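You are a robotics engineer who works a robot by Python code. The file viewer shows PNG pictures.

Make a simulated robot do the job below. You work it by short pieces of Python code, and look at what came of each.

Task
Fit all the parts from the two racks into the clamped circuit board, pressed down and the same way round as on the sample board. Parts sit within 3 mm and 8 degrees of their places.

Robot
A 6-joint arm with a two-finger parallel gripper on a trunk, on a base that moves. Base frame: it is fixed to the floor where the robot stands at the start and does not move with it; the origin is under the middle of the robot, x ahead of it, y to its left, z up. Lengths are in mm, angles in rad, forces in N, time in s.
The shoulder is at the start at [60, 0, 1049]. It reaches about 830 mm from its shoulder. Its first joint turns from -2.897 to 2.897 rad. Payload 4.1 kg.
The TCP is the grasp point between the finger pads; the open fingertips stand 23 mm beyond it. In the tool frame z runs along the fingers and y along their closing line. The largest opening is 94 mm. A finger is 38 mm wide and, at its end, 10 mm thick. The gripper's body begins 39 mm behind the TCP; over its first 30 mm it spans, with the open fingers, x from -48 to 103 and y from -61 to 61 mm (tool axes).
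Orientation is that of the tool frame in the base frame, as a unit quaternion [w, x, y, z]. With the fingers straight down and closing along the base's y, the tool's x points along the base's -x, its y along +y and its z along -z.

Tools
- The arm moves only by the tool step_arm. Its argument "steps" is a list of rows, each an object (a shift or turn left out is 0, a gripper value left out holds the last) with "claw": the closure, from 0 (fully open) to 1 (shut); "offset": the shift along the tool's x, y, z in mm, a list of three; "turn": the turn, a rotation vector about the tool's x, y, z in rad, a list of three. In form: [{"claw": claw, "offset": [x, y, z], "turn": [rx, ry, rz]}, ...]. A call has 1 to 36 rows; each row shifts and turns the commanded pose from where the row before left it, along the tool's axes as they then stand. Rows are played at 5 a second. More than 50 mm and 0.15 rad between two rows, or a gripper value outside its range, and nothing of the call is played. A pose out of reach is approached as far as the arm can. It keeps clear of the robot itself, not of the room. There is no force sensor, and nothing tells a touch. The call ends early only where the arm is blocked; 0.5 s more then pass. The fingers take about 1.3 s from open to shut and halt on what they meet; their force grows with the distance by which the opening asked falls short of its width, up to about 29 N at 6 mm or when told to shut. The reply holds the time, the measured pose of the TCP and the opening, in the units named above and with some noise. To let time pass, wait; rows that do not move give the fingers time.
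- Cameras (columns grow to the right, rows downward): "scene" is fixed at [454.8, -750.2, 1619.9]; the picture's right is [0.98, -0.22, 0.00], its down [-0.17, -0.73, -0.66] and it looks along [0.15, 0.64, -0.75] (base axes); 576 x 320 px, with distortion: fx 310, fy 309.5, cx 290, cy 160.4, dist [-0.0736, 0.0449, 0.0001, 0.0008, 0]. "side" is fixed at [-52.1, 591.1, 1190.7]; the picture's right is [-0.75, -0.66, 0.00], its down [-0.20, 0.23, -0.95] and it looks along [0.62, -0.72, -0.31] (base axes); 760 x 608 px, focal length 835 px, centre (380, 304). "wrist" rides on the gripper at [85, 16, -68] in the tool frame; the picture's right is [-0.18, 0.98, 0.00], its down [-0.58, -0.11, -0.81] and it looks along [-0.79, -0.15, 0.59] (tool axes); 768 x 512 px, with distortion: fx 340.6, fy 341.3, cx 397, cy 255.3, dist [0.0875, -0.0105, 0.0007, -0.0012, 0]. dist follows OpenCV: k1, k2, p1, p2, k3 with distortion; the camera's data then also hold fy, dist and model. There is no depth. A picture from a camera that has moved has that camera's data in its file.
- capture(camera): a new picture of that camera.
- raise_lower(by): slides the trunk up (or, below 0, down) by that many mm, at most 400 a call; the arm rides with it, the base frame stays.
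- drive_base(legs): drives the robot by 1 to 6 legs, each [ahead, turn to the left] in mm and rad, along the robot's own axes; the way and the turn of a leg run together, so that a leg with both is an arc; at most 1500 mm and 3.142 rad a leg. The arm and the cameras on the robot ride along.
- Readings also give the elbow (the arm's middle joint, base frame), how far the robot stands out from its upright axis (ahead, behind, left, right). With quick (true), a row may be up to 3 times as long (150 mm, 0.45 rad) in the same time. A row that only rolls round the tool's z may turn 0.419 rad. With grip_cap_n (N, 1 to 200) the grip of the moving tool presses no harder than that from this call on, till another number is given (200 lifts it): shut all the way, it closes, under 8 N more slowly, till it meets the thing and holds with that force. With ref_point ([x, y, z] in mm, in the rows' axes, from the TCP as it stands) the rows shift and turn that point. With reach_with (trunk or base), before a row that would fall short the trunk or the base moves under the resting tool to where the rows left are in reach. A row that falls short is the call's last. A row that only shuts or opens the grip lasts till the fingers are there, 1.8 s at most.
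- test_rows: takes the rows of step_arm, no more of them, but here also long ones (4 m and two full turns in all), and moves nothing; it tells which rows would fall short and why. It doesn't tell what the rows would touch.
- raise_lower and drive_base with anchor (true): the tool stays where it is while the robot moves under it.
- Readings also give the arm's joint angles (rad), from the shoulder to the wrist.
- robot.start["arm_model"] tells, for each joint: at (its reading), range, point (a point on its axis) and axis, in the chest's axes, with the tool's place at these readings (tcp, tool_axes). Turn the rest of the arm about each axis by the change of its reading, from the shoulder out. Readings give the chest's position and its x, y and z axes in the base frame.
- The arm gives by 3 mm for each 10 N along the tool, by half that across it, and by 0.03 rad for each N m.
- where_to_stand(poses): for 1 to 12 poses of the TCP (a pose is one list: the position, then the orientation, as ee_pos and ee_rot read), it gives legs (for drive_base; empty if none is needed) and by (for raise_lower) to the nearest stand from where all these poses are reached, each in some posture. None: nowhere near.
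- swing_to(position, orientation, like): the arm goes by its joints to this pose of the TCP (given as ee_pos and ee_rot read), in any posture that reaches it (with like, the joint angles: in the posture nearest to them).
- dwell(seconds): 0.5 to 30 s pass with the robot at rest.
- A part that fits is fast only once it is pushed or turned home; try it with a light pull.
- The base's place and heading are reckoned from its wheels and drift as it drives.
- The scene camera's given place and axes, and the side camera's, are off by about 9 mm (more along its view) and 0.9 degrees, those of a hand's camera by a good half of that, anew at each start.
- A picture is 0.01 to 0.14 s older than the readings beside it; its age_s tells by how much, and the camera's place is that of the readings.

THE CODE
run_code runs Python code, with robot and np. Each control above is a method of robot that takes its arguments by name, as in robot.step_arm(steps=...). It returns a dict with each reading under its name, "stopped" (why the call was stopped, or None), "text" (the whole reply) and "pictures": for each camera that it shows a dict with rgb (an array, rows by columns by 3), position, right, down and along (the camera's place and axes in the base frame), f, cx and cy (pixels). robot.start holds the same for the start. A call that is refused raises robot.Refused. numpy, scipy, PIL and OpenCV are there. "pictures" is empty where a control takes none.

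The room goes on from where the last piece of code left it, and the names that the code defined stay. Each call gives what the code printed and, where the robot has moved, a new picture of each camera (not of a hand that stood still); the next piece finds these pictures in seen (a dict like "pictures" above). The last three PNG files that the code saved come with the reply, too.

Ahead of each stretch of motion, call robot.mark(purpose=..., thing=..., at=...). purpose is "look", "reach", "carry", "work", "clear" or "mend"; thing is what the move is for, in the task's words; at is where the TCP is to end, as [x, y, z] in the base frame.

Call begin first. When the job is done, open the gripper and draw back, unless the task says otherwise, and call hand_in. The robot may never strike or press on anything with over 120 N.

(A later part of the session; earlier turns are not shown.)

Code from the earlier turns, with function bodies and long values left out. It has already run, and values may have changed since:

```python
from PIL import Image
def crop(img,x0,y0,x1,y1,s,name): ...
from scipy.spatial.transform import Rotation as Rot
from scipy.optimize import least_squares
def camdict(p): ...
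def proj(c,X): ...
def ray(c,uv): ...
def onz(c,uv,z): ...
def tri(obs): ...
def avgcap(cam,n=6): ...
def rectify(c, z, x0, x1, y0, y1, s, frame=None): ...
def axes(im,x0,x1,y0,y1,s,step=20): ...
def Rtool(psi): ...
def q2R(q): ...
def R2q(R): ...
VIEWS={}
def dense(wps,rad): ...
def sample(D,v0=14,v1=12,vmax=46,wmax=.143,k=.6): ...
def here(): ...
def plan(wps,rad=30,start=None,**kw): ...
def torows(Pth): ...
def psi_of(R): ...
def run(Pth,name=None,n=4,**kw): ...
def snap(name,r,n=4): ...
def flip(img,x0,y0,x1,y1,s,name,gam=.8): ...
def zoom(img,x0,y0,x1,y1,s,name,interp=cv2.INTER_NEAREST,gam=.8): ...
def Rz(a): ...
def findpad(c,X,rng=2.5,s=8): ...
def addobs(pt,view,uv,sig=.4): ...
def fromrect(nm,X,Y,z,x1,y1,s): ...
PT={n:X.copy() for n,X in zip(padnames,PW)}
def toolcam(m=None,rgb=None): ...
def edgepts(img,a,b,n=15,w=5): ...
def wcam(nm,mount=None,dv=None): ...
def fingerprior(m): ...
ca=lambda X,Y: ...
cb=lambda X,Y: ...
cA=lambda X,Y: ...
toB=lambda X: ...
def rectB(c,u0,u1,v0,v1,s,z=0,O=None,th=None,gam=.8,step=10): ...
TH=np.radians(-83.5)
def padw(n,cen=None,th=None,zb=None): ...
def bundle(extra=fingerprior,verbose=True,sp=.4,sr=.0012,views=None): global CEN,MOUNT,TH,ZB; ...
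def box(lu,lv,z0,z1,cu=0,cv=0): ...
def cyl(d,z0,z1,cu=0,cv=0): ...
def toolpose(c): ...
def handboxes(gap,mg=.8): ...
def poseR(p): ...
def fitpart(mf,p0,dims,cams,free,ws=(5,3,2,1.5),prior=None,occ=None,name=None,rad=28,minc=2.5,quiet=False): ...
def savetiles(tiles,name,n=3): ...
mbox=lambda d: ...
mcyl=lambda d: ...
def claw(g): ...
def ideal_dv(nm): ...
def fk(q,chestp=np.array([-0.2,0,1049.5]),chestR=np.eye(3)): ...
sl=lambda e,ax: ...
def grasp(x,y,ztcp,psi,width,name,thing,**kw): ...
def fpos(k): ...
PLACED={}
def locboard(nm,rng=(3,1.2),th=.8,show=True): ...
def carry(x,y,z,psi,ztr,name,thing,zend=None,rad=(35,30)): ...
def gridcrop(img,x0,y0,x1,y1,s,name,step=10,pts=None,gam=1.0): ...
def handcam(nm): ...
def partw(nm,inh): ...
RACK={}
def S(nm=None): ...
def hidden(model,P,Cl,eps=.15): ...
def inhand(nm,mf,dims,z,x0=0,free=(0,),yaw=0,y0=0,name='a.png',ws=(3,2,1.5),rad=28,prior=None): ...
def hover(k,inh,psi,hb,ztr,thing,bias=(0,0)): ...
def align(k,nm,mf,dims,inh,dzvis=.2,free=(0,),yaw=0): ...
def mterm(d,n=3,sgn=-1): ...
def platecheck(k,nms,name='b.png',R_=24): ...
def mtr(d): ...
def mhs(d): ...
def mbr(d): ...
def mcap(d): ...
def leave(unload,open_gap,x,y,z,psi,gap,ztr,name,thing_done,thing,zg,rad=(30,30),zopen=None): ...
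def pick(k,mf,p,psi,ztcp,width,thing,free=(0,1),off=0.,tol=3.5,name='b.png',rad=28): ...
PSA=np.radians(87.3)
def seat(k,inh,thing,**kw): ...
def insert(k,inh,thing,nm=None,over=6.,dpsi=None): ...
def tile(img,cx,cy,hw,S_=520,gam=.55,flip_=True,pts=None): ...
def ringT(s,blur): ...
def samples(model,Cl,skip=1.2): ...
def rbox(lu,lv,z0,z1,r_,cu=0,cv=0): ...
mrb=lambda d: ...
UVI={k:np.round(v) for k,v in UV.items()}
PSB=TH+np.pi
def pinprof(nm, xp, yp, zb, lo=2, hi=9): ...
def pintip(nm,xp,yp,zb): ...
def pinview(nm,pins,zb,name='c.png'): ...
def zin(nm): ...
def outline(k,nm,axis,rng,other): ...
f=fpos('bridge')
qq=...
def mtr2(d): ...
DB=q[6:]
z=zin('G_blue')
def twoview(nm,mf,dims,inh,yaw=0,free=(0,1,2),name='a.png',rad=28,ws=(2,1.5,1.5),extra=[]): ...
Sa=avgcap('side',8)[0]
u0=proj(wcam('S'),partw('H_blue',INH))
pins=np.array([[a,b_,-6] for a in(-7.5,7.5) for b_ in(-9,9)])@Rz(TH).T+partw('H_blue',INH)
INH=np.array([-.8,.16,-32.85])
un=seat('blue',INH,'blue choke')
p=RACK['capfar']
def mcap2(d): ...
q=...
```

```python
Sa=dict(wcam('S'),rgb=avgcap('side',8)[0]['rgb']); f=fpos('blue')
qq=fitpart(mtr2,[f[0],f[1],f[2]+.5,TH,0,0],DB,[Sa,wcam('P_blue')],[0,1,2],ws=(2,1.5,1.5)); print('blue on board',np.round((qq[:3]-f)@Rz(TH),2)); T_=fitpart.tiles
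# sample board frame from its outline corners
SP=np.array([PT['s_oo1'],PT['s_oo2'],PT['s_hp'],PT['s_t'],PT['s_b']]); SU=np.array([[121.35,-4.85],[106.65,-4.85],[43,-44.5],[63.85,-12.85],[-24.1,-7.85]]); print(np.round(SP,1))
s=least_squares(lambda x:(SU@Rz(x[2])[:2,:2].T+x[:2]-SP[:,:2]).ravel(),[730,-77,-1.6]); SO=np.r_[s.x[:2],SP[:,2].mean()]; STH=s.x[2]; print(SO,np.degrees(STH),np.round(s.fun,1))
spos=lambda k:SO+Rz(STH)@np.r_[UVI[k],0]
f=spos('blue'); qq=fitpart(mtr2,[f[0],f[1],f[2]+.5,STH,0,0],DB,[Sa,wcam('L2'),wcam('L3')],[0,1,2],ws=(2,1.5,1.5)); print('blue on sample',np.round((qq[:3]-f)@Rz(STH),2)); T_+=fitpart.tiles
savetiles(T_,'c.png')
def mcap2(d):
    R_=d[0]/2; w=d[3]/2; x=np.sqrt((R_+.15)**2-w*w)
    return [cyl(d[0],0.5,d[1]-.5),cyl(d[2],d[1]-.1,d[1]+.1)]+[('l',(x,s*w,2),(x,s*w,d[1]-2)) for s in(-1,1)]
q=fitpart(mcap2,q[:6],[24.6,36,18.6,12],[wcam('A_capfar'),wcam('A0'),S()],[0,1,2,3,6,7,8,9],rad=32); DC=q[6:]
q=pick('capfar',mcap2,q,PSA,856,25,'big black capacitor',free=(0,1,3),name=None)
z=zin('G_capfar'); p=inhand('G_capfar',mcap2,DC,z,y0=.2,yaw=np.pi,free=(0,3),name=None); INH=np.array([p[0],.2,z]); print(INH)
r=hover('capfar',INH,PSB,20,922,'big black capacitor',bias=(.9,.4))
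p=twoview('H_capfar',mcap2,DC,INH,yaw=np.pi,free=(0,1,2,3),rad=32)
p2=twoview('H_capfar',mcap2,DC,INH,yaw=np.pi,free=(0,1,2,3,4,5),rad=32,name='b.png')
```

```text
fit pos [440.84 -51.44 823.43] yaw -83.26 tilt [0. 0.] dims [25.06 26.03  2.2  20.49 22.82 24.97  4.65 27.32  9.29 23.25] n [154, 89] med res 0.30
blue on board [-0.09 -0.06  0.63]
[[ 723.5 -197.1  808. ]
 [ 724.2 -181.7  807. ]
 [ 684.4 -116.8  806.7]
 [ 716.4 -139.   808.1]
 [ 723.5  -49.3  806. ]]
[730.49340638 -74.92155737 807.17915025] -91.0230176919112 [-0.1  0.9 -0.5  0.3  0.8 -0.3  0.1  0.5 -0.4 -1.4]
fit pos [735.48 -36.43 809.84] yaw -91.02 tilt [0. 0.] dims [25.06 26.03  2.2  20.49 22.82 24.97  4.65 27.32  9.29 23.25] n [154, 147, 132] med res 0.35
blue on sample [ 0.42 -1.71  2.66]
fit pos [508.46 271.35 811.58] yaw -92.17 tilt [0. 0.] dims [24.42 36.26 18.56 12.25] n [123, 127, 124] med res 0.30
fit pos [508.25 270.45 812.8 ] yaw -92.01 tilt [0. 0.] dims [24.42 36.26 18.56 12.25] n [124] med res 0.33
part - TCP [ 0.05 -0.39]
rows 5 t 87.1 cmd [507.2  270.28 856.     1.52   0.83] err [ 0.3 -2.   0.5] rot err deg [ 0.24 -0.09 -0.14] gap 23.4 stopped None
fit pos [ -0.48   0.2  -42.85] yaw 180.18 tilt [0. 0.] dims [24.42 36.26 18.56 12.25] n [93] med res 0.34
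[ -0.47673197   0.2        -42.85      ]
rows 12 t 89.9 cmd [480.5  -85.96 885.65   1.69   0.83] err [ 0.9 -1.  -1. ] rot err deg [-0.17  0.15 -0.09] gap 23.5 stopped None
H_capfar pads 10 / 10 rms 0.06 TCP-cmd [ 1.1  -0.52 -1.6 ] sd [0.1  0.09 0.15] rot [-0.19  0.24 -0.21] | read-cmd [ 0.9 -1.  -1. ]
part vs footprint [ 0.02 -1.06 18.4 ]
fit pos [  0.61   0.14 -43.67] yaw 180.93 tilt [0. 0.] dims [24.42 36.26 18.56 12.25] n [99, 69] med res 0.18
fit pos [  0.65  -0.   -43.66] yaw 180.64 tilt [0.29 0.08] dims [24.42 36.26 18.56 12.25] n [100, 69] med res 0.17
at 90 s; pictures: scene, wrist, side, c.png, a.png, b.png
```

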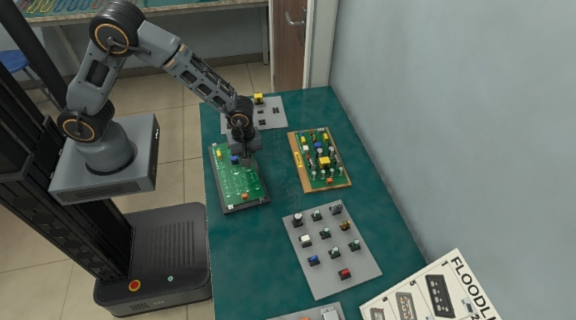

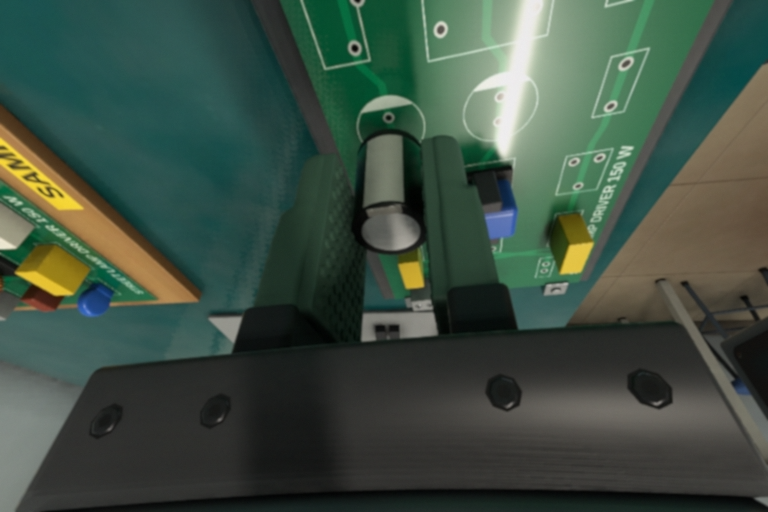

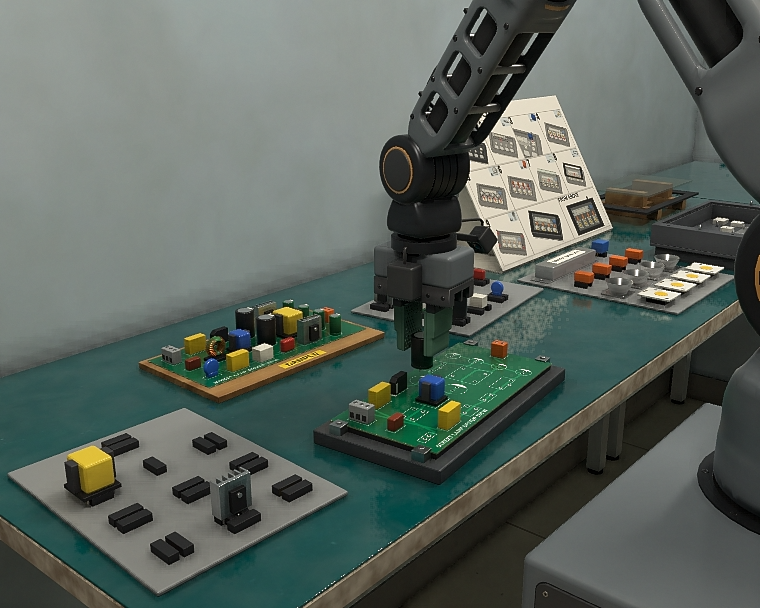

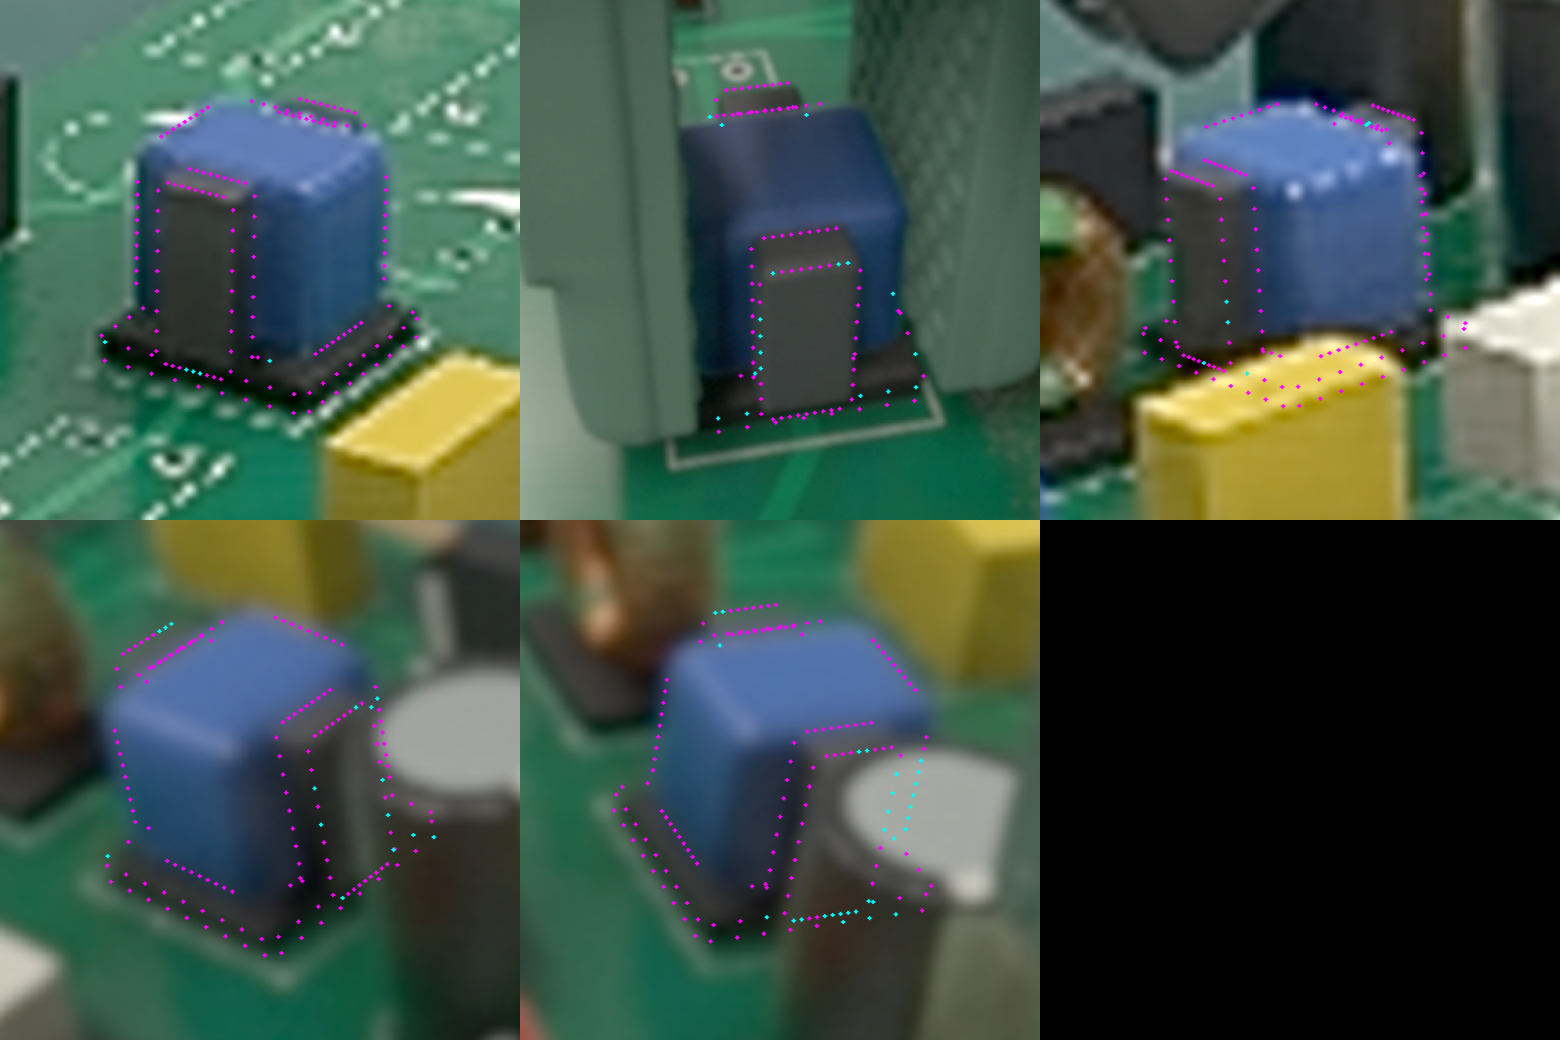

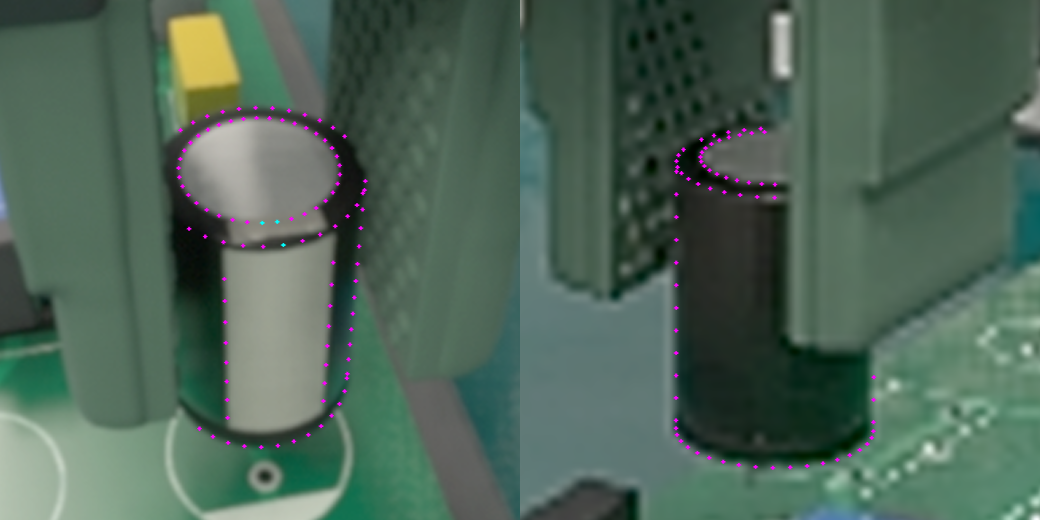

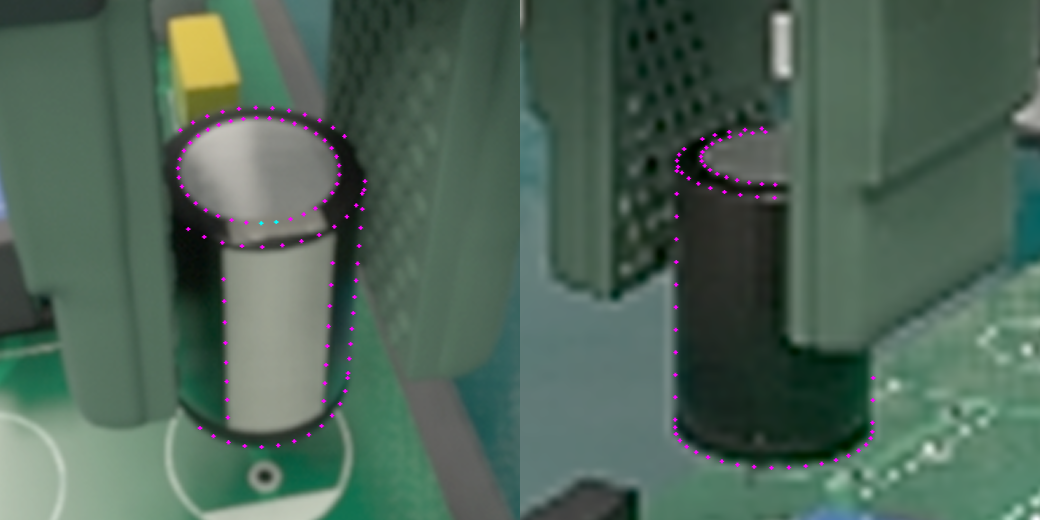

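```python
INH=np.array([.61,.14,-43.15]); print(np.round((partw('H_capfar',INH)-fpos('capfar'))@Rz(TH),2))
un=seat('capfar',INH,'big black capacitor')
p=RACK['trafo']; p[3]=np.radians(-92.7)
r=leave(un,31,p[0]-.8,p[1]-.8,890,PSA,46,912,'A_trafo','big black capacitor','yellow transformer',852)
q=fitpart(mtr2,[p[0],p[1],812.1,p[3],0,0],[36,36,2.2,28,32,32,3.,39.5,13,30],[wcam('A_trafo'),wcam('A0'),wcam('A_orange'),S('A_capfar'),wcam('A_capfar')],[0,1,2,6,7,9,10,11,12,13,14,15],ws=(3,2,1.5,1.5),prior={12:.3},name='a.png',rad=36)
```

```text
[-0.03 -0.04 18.1 ]
rows 5 t 91.4 cmd [480.55 -85.99 869.05   1.69   0.83] err [ 1.  -1.3  2.1] rot err deg [ 0.25 -0.07  0.02] gap 23.5 stopped None
D_capfar pads 10 / 10 rms 0.06 TCP-cmd [ 0.98 -0.33  1.08] sd [0.09 0.08 0.15] rot [-0.09  0.16 -0.32] | read-cmd [ 1.  -1.3  2.1]
 pins in? [-0.06  0.26  4.18]
rows 3 t 92.2 cmd [480.55 -85.99 861.55   1.69   0.83] err [ 1.  -0.5  5.7] rot err deg [0.   0.   0.02] gap 23.5 stopped None
P_capfar pads 11 / 11 rms 0.06 TCP-cmd [ 0.96 -0.44  4.66] sd [0.07 0.06 0.12] rot [ 0.03  0.12 -0.11] | read-cmd [ 1.  -0.5  5.7]
 pressed [-0.05  0.24  0.27]
rows 2 t 93.1 cmd [480.55 -85.99 867.82   1.69   0.67] err [ 3.  -1.3 -0.8] rot err deg [-0.01  0.16  0.02] gap 31.4 stopped None
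rows 11 t 95.8 cmd [569.02 267.96 890.     1.52   0.51] err [ 1.1  0.5 -0.6] rot err deg [ 0.16 -0.    0.11] gap 45.4 stopped None
fit pos [570.61 268.85 812.77] yaw -92.70 tilt [0. 0.] dims [36.79 36.15  2.2  28.05 33.5  30.95  3.54 39.48 12.75 29.69] n [198, 201, 31, 201, 150] med res 0.31
at 96 s; pictures: scene, wrist, side, p.png, a.png
```

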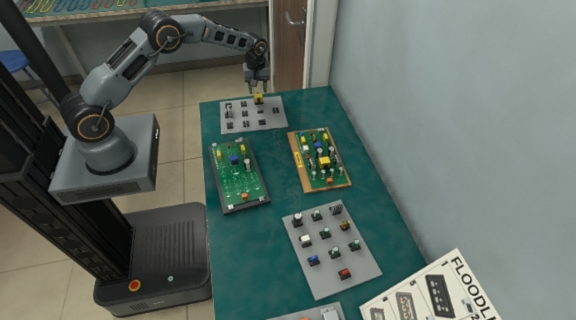

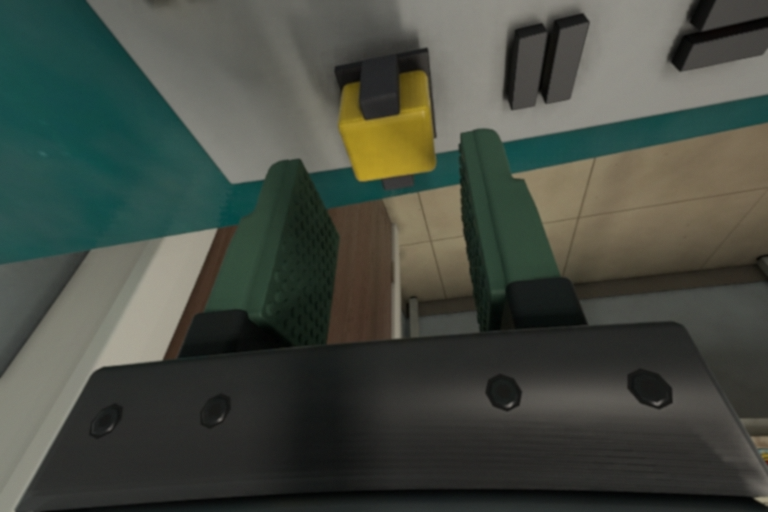

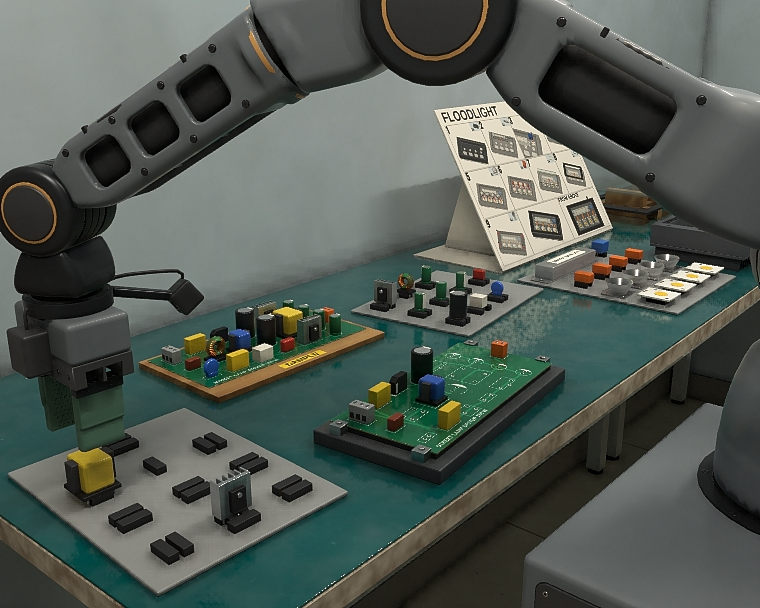

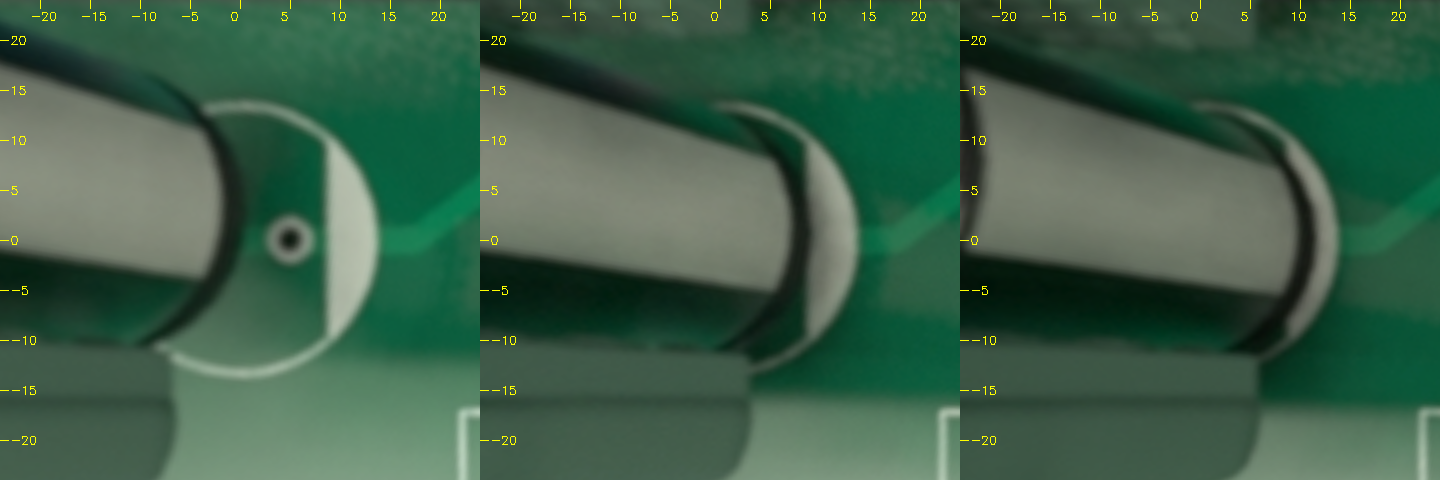

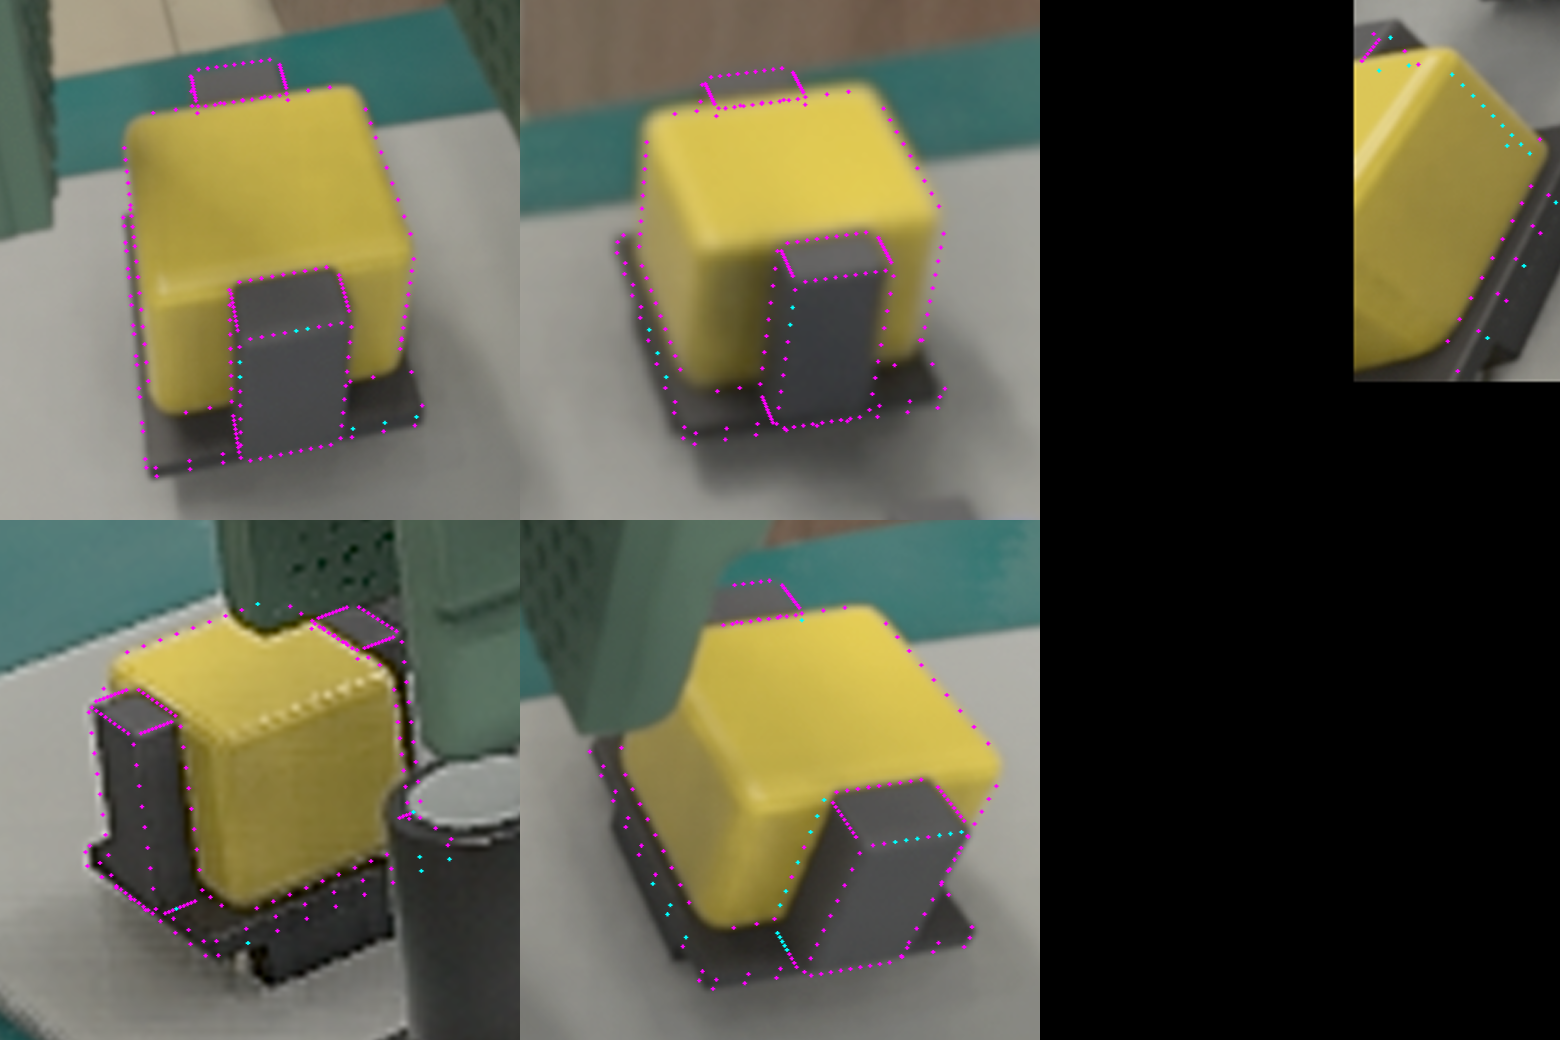

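```python
DT=q[6:]
q=pick('trafo',mtr2,q,PSA,852,33,'yellow transformer',name=None,rad=36)
z=zin('G_trafo'); p=inhand('G_trafo',mtr2,DT,z+.5,y0=.2,name=None,rad=36); INH=np.array([p[0],.2,z]); print(INH)
r=hover('trafo',INH,PSB,19,925,'yellow transformer',bias=(.9,.2))
p=twoview('H_trafo',mtr2,DT,INH+[0,0,.5],rad=36)
p2=twoview('H_trafo',mtr2,DT,INH+[0,0,.5],free=(0,1,2,3,4,5),rad=36,name=None)
hc=handcam('H_trafo'); pinview('H_trafo',[(p[0]-12.5,p[1]+14),(p[0]-12.5,p[1]-14)],p[2]-.5)
```

```text
fit pos [570.65 268.62 813.07] yaw -92.70 tilt [0. 0.] dims [36.79 36.15  2.2  28.05 33.5  30.95  3.54 39.48 12.75 29.69] n [198] med res 0.23
part - TCP [ 0.29 -0.82]
rows 5 t 97.5 cmd [569.31 267.14 852.     1.52   0.74] err [ 1.2 -1.3 -0.3] rot err deg [ 0.16 -0.    0.11] gap 32.2 stopped None
fit pos [  1.15   0.2  -38.35] yaw 0.00 tilt [0. 0.] dims [36.79 36.15  2.2  28.05 33.5  30.95  3.54 39.48 12.75 29.69] n [146] med res 0.51
[  1.14783048   0.2        -38.85      ]
rows 14 t 100.7 cmd [ 449.97 -134.34  880.65    1.69    0.74] err [ 0.7 -0.7 -0.6] rot err deg [-0.16 -0.01 -0.16] gap 32.2 stopped None
H_trafo pads 7 / 7 rms 0.08 TCP-cmd [ 0.7  -0.06 -1.01] sd [0.11 0.13 0.1 ] rot [-0.12  0.08 -0.17] | read-cmd [ 0.7 -0.7 -0.6]
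part vs footprint [-0.25 -0.34 17.99]
fit pos [  1.47   0.22 -38.36] yaw 0.00 tilt [0. 0.] dims [36.79 36.15  2.2  28.05 33.5  30.95  3.54 39.48 12.75 29.69] n [147, 167] med res 0.30
fit pos [  1.59   0.16 -38.34] yaw 0.04 tilt [-0.26 -0.27] dims [36.79 36.15  2.2  28.05 33.5  30.95  3.54 39.48 12.75 29.69] n [148, 170] med res 0.31
at 101 s; pictures: scene, wrist, side, a.png, c.png
```

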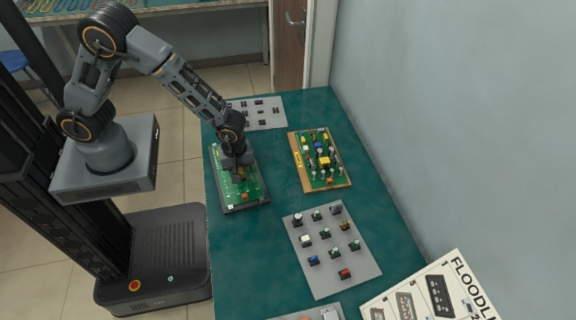

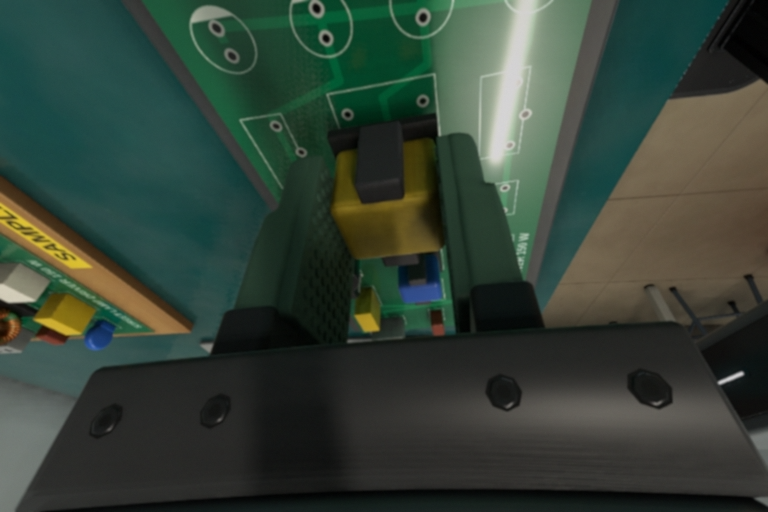

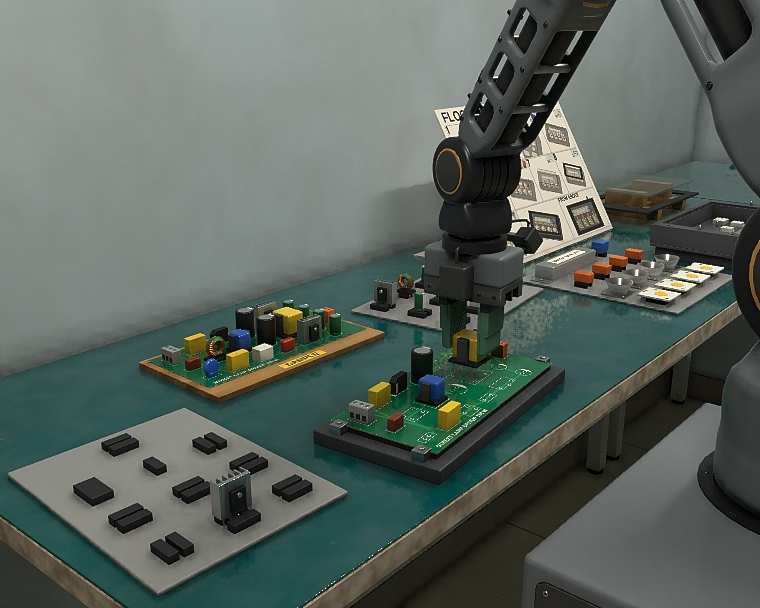

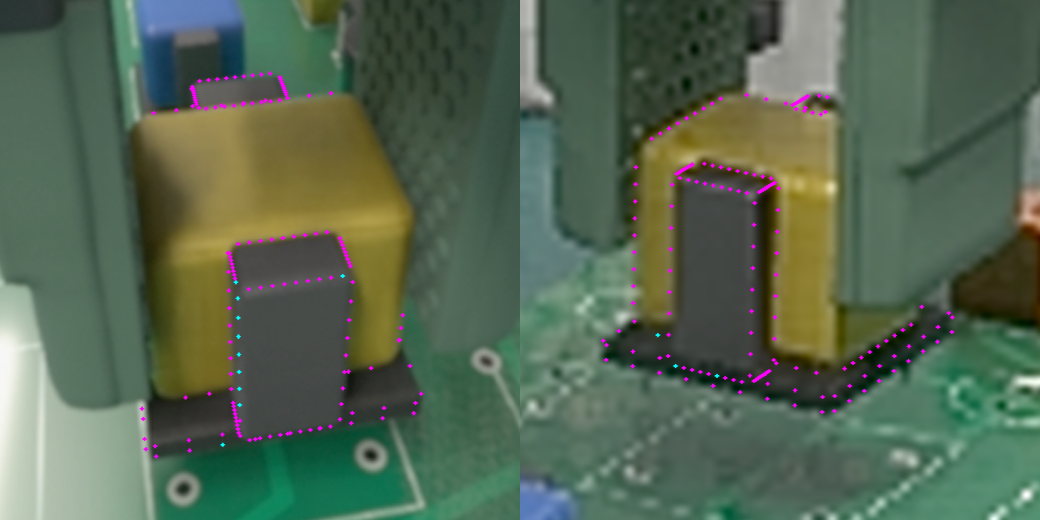

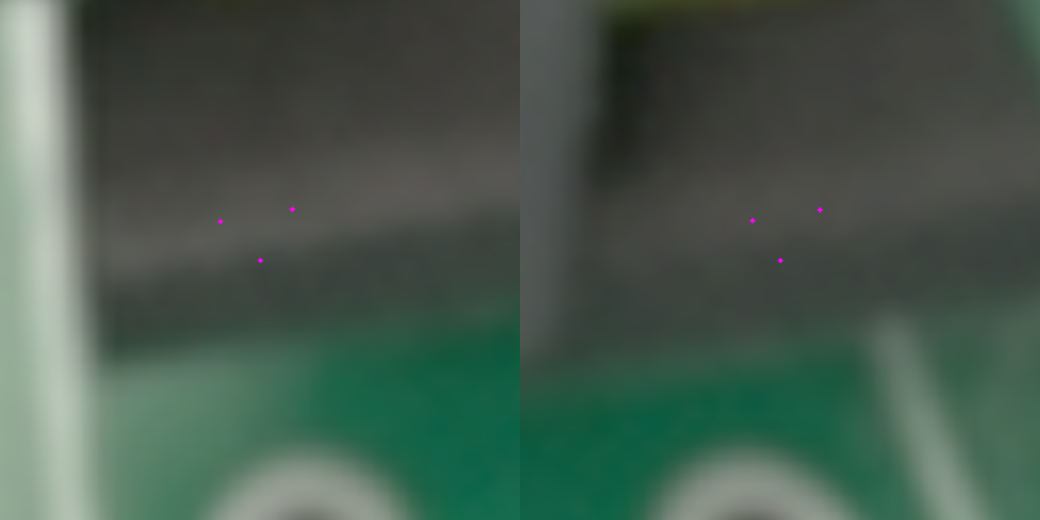

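```python
INH=np.array([1.5,.2,-38.85])
un=seat('trafo',INH,'yellow transformer',over=7.)
p=RACK['hsfar']; p[3]=np.radians(-92.7)
r=leave(un,39,p[0]-.8,p[1]-.8,890,PSA,30,910,'A_hsfar','yellow transformer','heat sink',860)
q=fitpart(mhs,[p[0],p[1],812.1,p[3],0,0],[32,14,32,15.7,4,2.3,22],[wcam('A_hsfar'),wcam('A0'),wcam('A1'),S('H_trafo'),wcam('A_orange')],[0,1,2,3]+list(range(6,13)),ws=(3,2,1.5,1.5),name='a.png',rad=34)
```

```text
rows 5 t 101.9 cmd [ 450.25 -134.34  864.16    1.69    0.74] err [ 1.4 -0.4  4.1] rot err deg [ 0.    0.   -0.33] gap 32.2 stopped None
D_trafo pads 6 / 6 rms 0.01 TCP-cmd [1.65 0.02 4.04] sd [0.07 0.09 0.08] rot [ 0.03  0.09 -0.33] | read-cmd [ 1.4 -0.4  4.1]
 pins in? [0.94 0.19 6.55]
NOT IN
Traceback (most recent call last):
  File "code57", line 3, in <module>
    un=seat('trafo',INH,'yellow transformer',over=7.)
  File "code43", line 5, in seat
    assert e is not None and -0.9<e[2]<0.9 and np.hypot(*e[:2])<1.2, e
           ^^^^^^^^^^^^^^^^^^^^^^^^^^^^^^^^^^^^^^^^^^^^^^^^^^^^^^^^
AssertionError: None
at 102 s; pictures: scene, wrist, side, p.png
```

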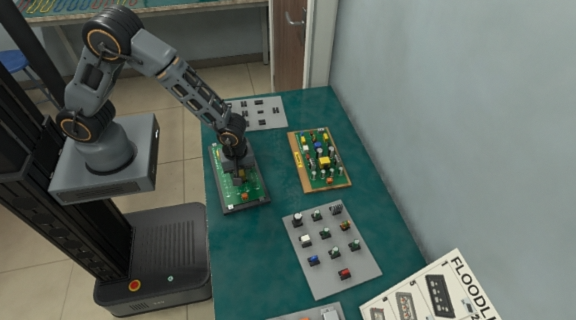

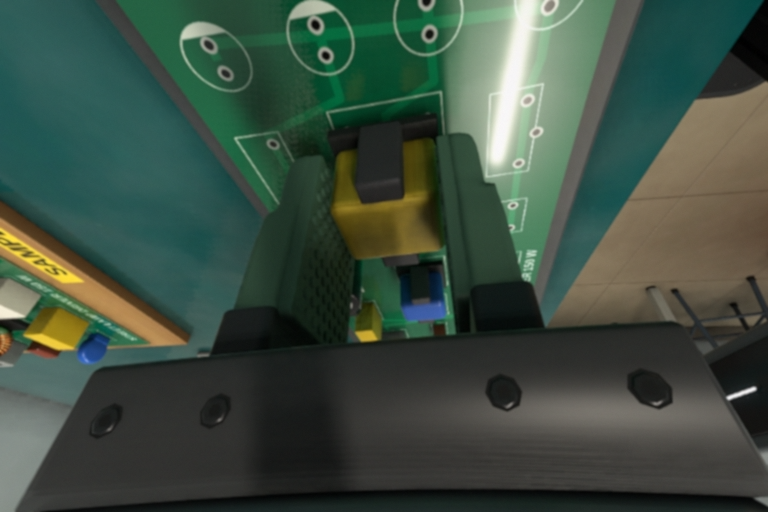

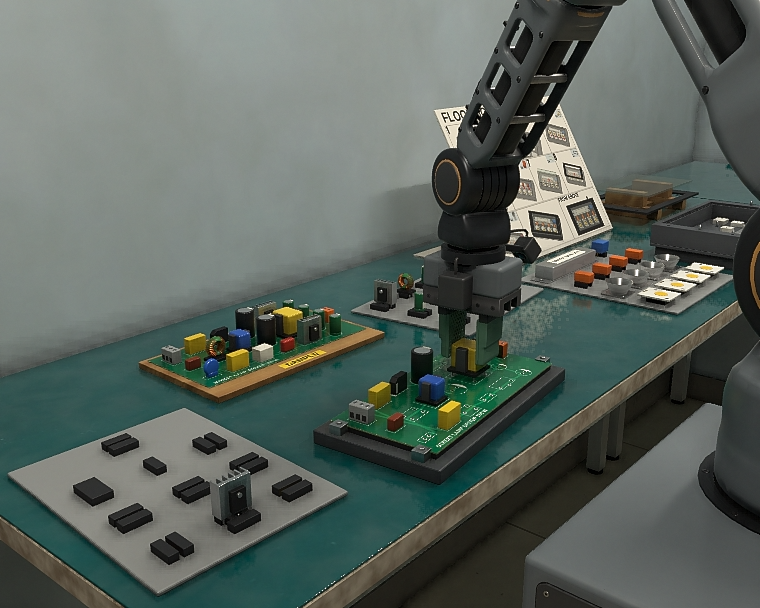

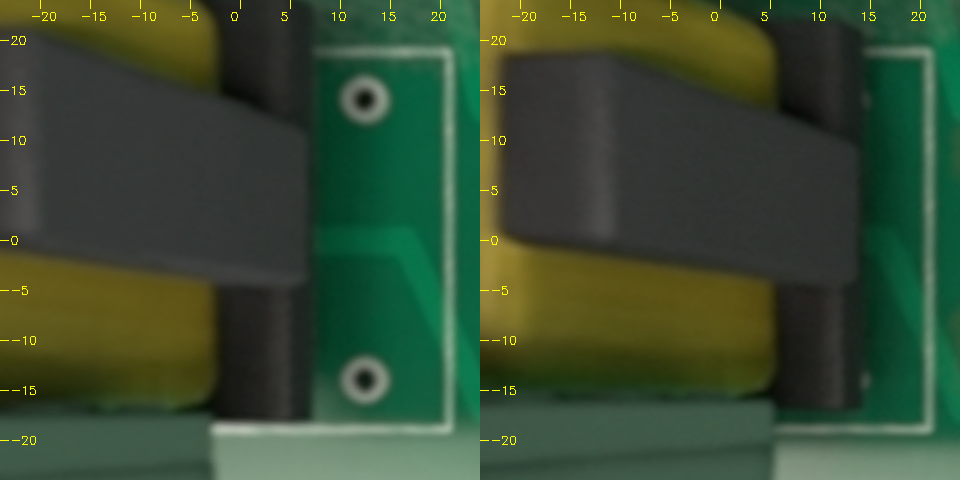

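```python
def retry(k,inh,thing,over=6.):
    e=partw('D_'+k,inh)-fpos(k); h=np.array(here()); Rt,T=toolpose(wcam('D_'+k))
    st=insert.seat.copy(); st[:2]=h[:2]-e[:2]; st[3]=h[3]-Rot.from_matrix(Rt@Rtool(TH+np.pi*np.round((h[3]-TH)/np.pi)+getattr(insert,'yaw',0)).T).as_rotvec()[2]; insert.seat=st
    robot.mark(purpose='mend',thing=thing,at=[float(x) for x in st[:3]])
    up=h.copy(); up[2]=st[2]+e[2]+.8
    r=run([up]+[st+[0,0,z,0,0] for z in(e[2]+.8,5.7,3.7,1.5)],'D_'+k,n=3); locboard('D_'+k); e2=partw('D_'+k,inh)-fpos(k); print(' pins in?',np.round(e2,2))
    if e2[2]>min(5.6,e[2]-.7): print('NOT IN'); return None
    robot.mark(purpose='work',thing=thing,at=[float(x) for x in st[:3]])
    r=run([st+[0,0,z,0,0] for z in(-1.3,-3.8,-over)],'P_'+k); locboard('P_'+k); e3=partw('P_'+k,inh)-fpos(k); print(' pressed',np.round(e3,2))
    platecheck(k,['H_'+k,'D_'+k,'P_'+k],'p.png')
    return e3
p=twoview('D_trafo',mtr2,DT,INH+[0,0,.5],rad=36,name=None)
e=retry('trafo',INH,'yellow transformer',over=7.)
p=twoview('P_trafo' if e is not None else 'D_trafo',mtr2,DT,INH+[0,0,.5],rad=36)
```

```text
fit pos [  1.53   0.08 -38.41] yaw 0.00 tilt [0. 0.] dims [36.79 36.15  2.2  28.05 33.5  30.95  3.54 39.48 12.75 29.69] n [150, 165] med res 0.30
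rows 5 t 103.2 cmd [ 449.32 -134.53  864.16    1.69    0.74] err [ 3.  -0.2 -1.3] rot err deg [ 0.09 -0.08  0.07] gap 32.2 stopped None
D_trafo pads 8 / 8 rms 0.02 TCP-cmd [ 1.34  0.65 -0.88] sd [0.06 0.07 0.06] rot [-0.04  0.09 -0.01] | read-cmd [ 3.  -0.2 -1.3]
 pins in? [-0.32  0.57  1.63]
rows 3 t 104.1 cmd [ 449.32 -134.53  855.66    1.69    0.74] err [ 1.3 -0.1  5.6] rot err deg [ 0.09 -0.08  0.07] gap 32.2 stopped None
P_trafo pads 8 / 8 rms 0.03 TCP-cmd [1.54 0.52 6.62] sd [0.06 0.07 0.06] rot [0.03 0.08 0.01] | read-cmd [ 1.3 -0.1  5.6]
 pressed [-0.11  0.49  0.63]
fit pos [  1.58   0.2  -38.46] yaw 0.00 tilt [0. 0.] dims [36.79 36.15  2.2  28.05 33.5  30.95  3.54 39.48 12.75 29.69] n [152, 166] med res 0.34
at 104 s; pictures: scene, wrist, side, p.png, a.png
```

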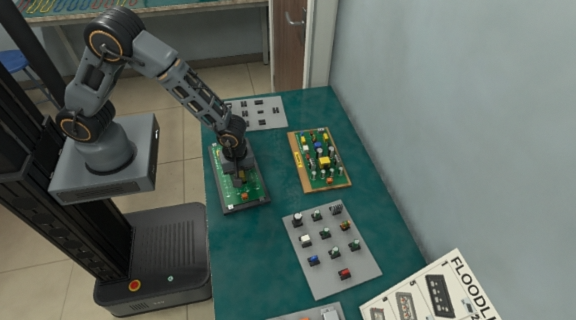

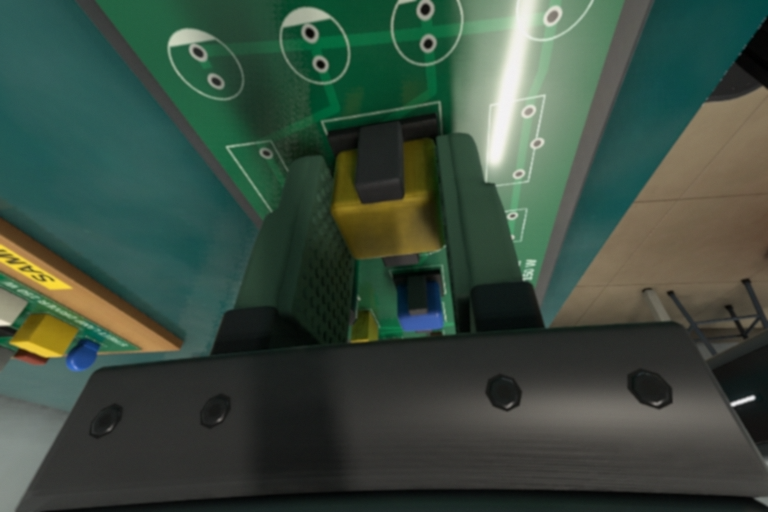

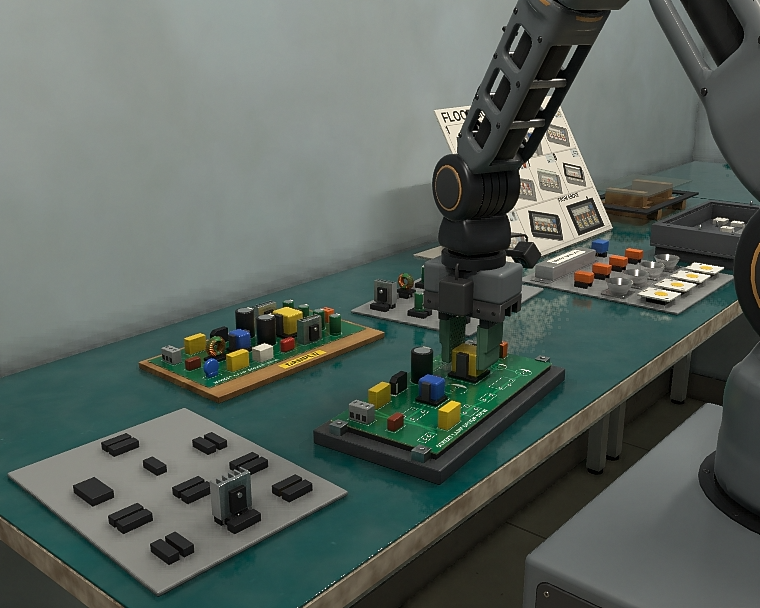

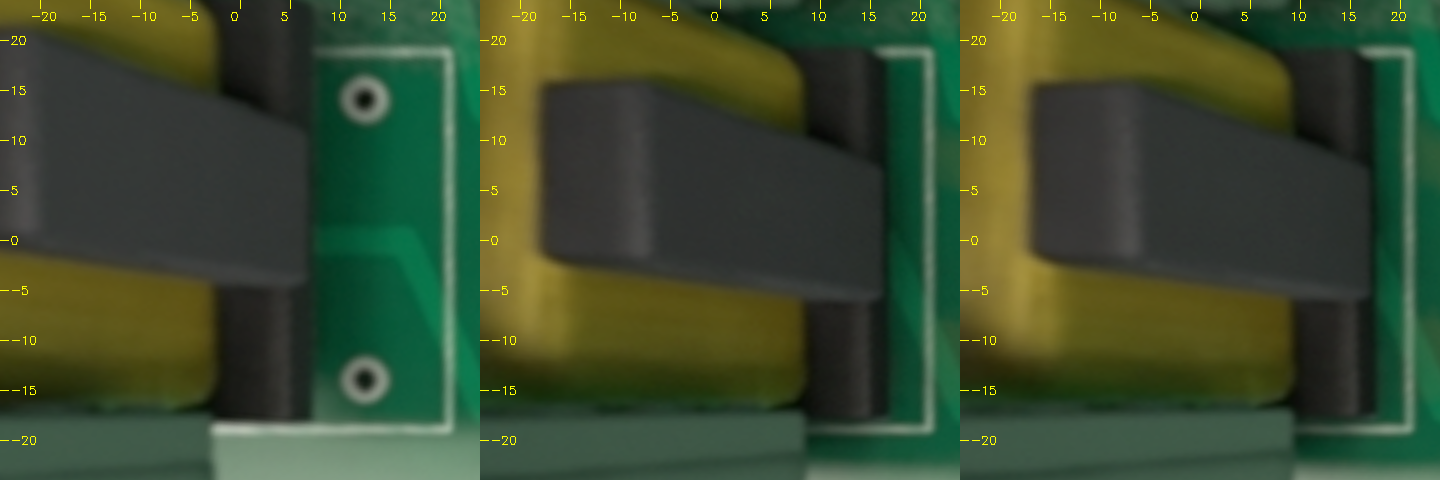

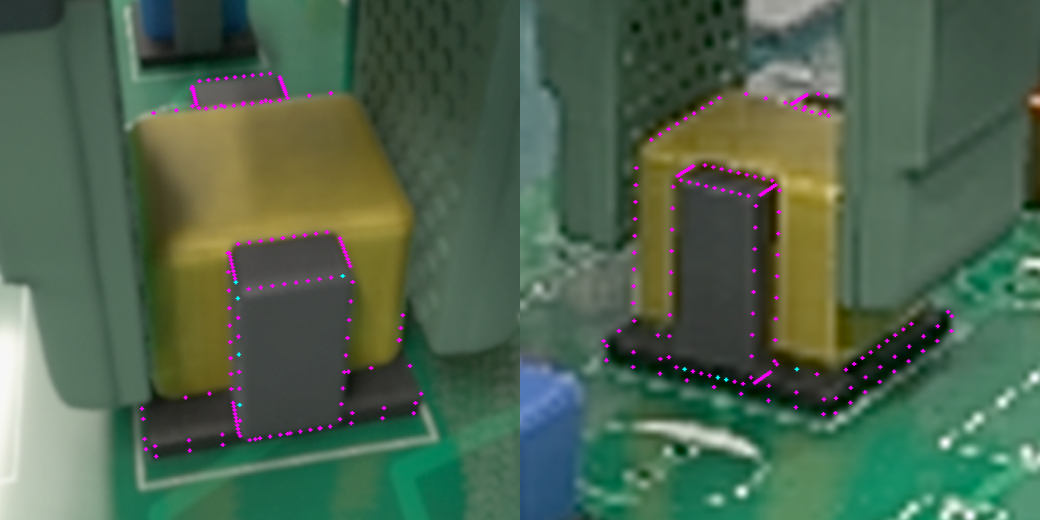

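```python
PLACED['trafo']=1
p=RACK['hsfar']; p[3]=np.radians(-92.7)
r=leave(7.6,39,p[0]-.8,p[1]-.8,890,PSA,30,910,'A_hsfar','yellow transformer','heat sink',860)
q=fitpart(mhs,[p[0],p[1],812.1,p[3],0,0],[32,14,32,15.7,4,2.3,22],[wcam('A_hsfar'),wcam('A0'),wcam('A1'),S('H_trafo'),wcam('A_orange')],[0,1,2,3]+list(range(6,13)),ws=(3,2,1.5,1.5),name='a.png',rad=34)
```

```text
rows 2 t 105.0 cmd [ 449.32 -134.53  863.26    1.69    0.59] err [ 0.8  0.8 -0.5] rot err deg [0.16 0.01 0.07] gap 39.2 stopped None
rows 11 t 107.5 cmd [446.73 211.11 890.     1.52   0.68] err [ 1.1 -2.9  7.3] rot err deg [-0.25 -0.24 -0.22] gap 32.7 stopped None
fit pos [447.74 211.71 811.66] yaw -91.01 tilt [0. 0.] dims [31.94 13.07 33.4  15.42  3.59  3.01 20.49] n [57, 89, 51, 132, 53] med res 0.34
at 108 s; pictures: scene, wrist, side, a.png
```

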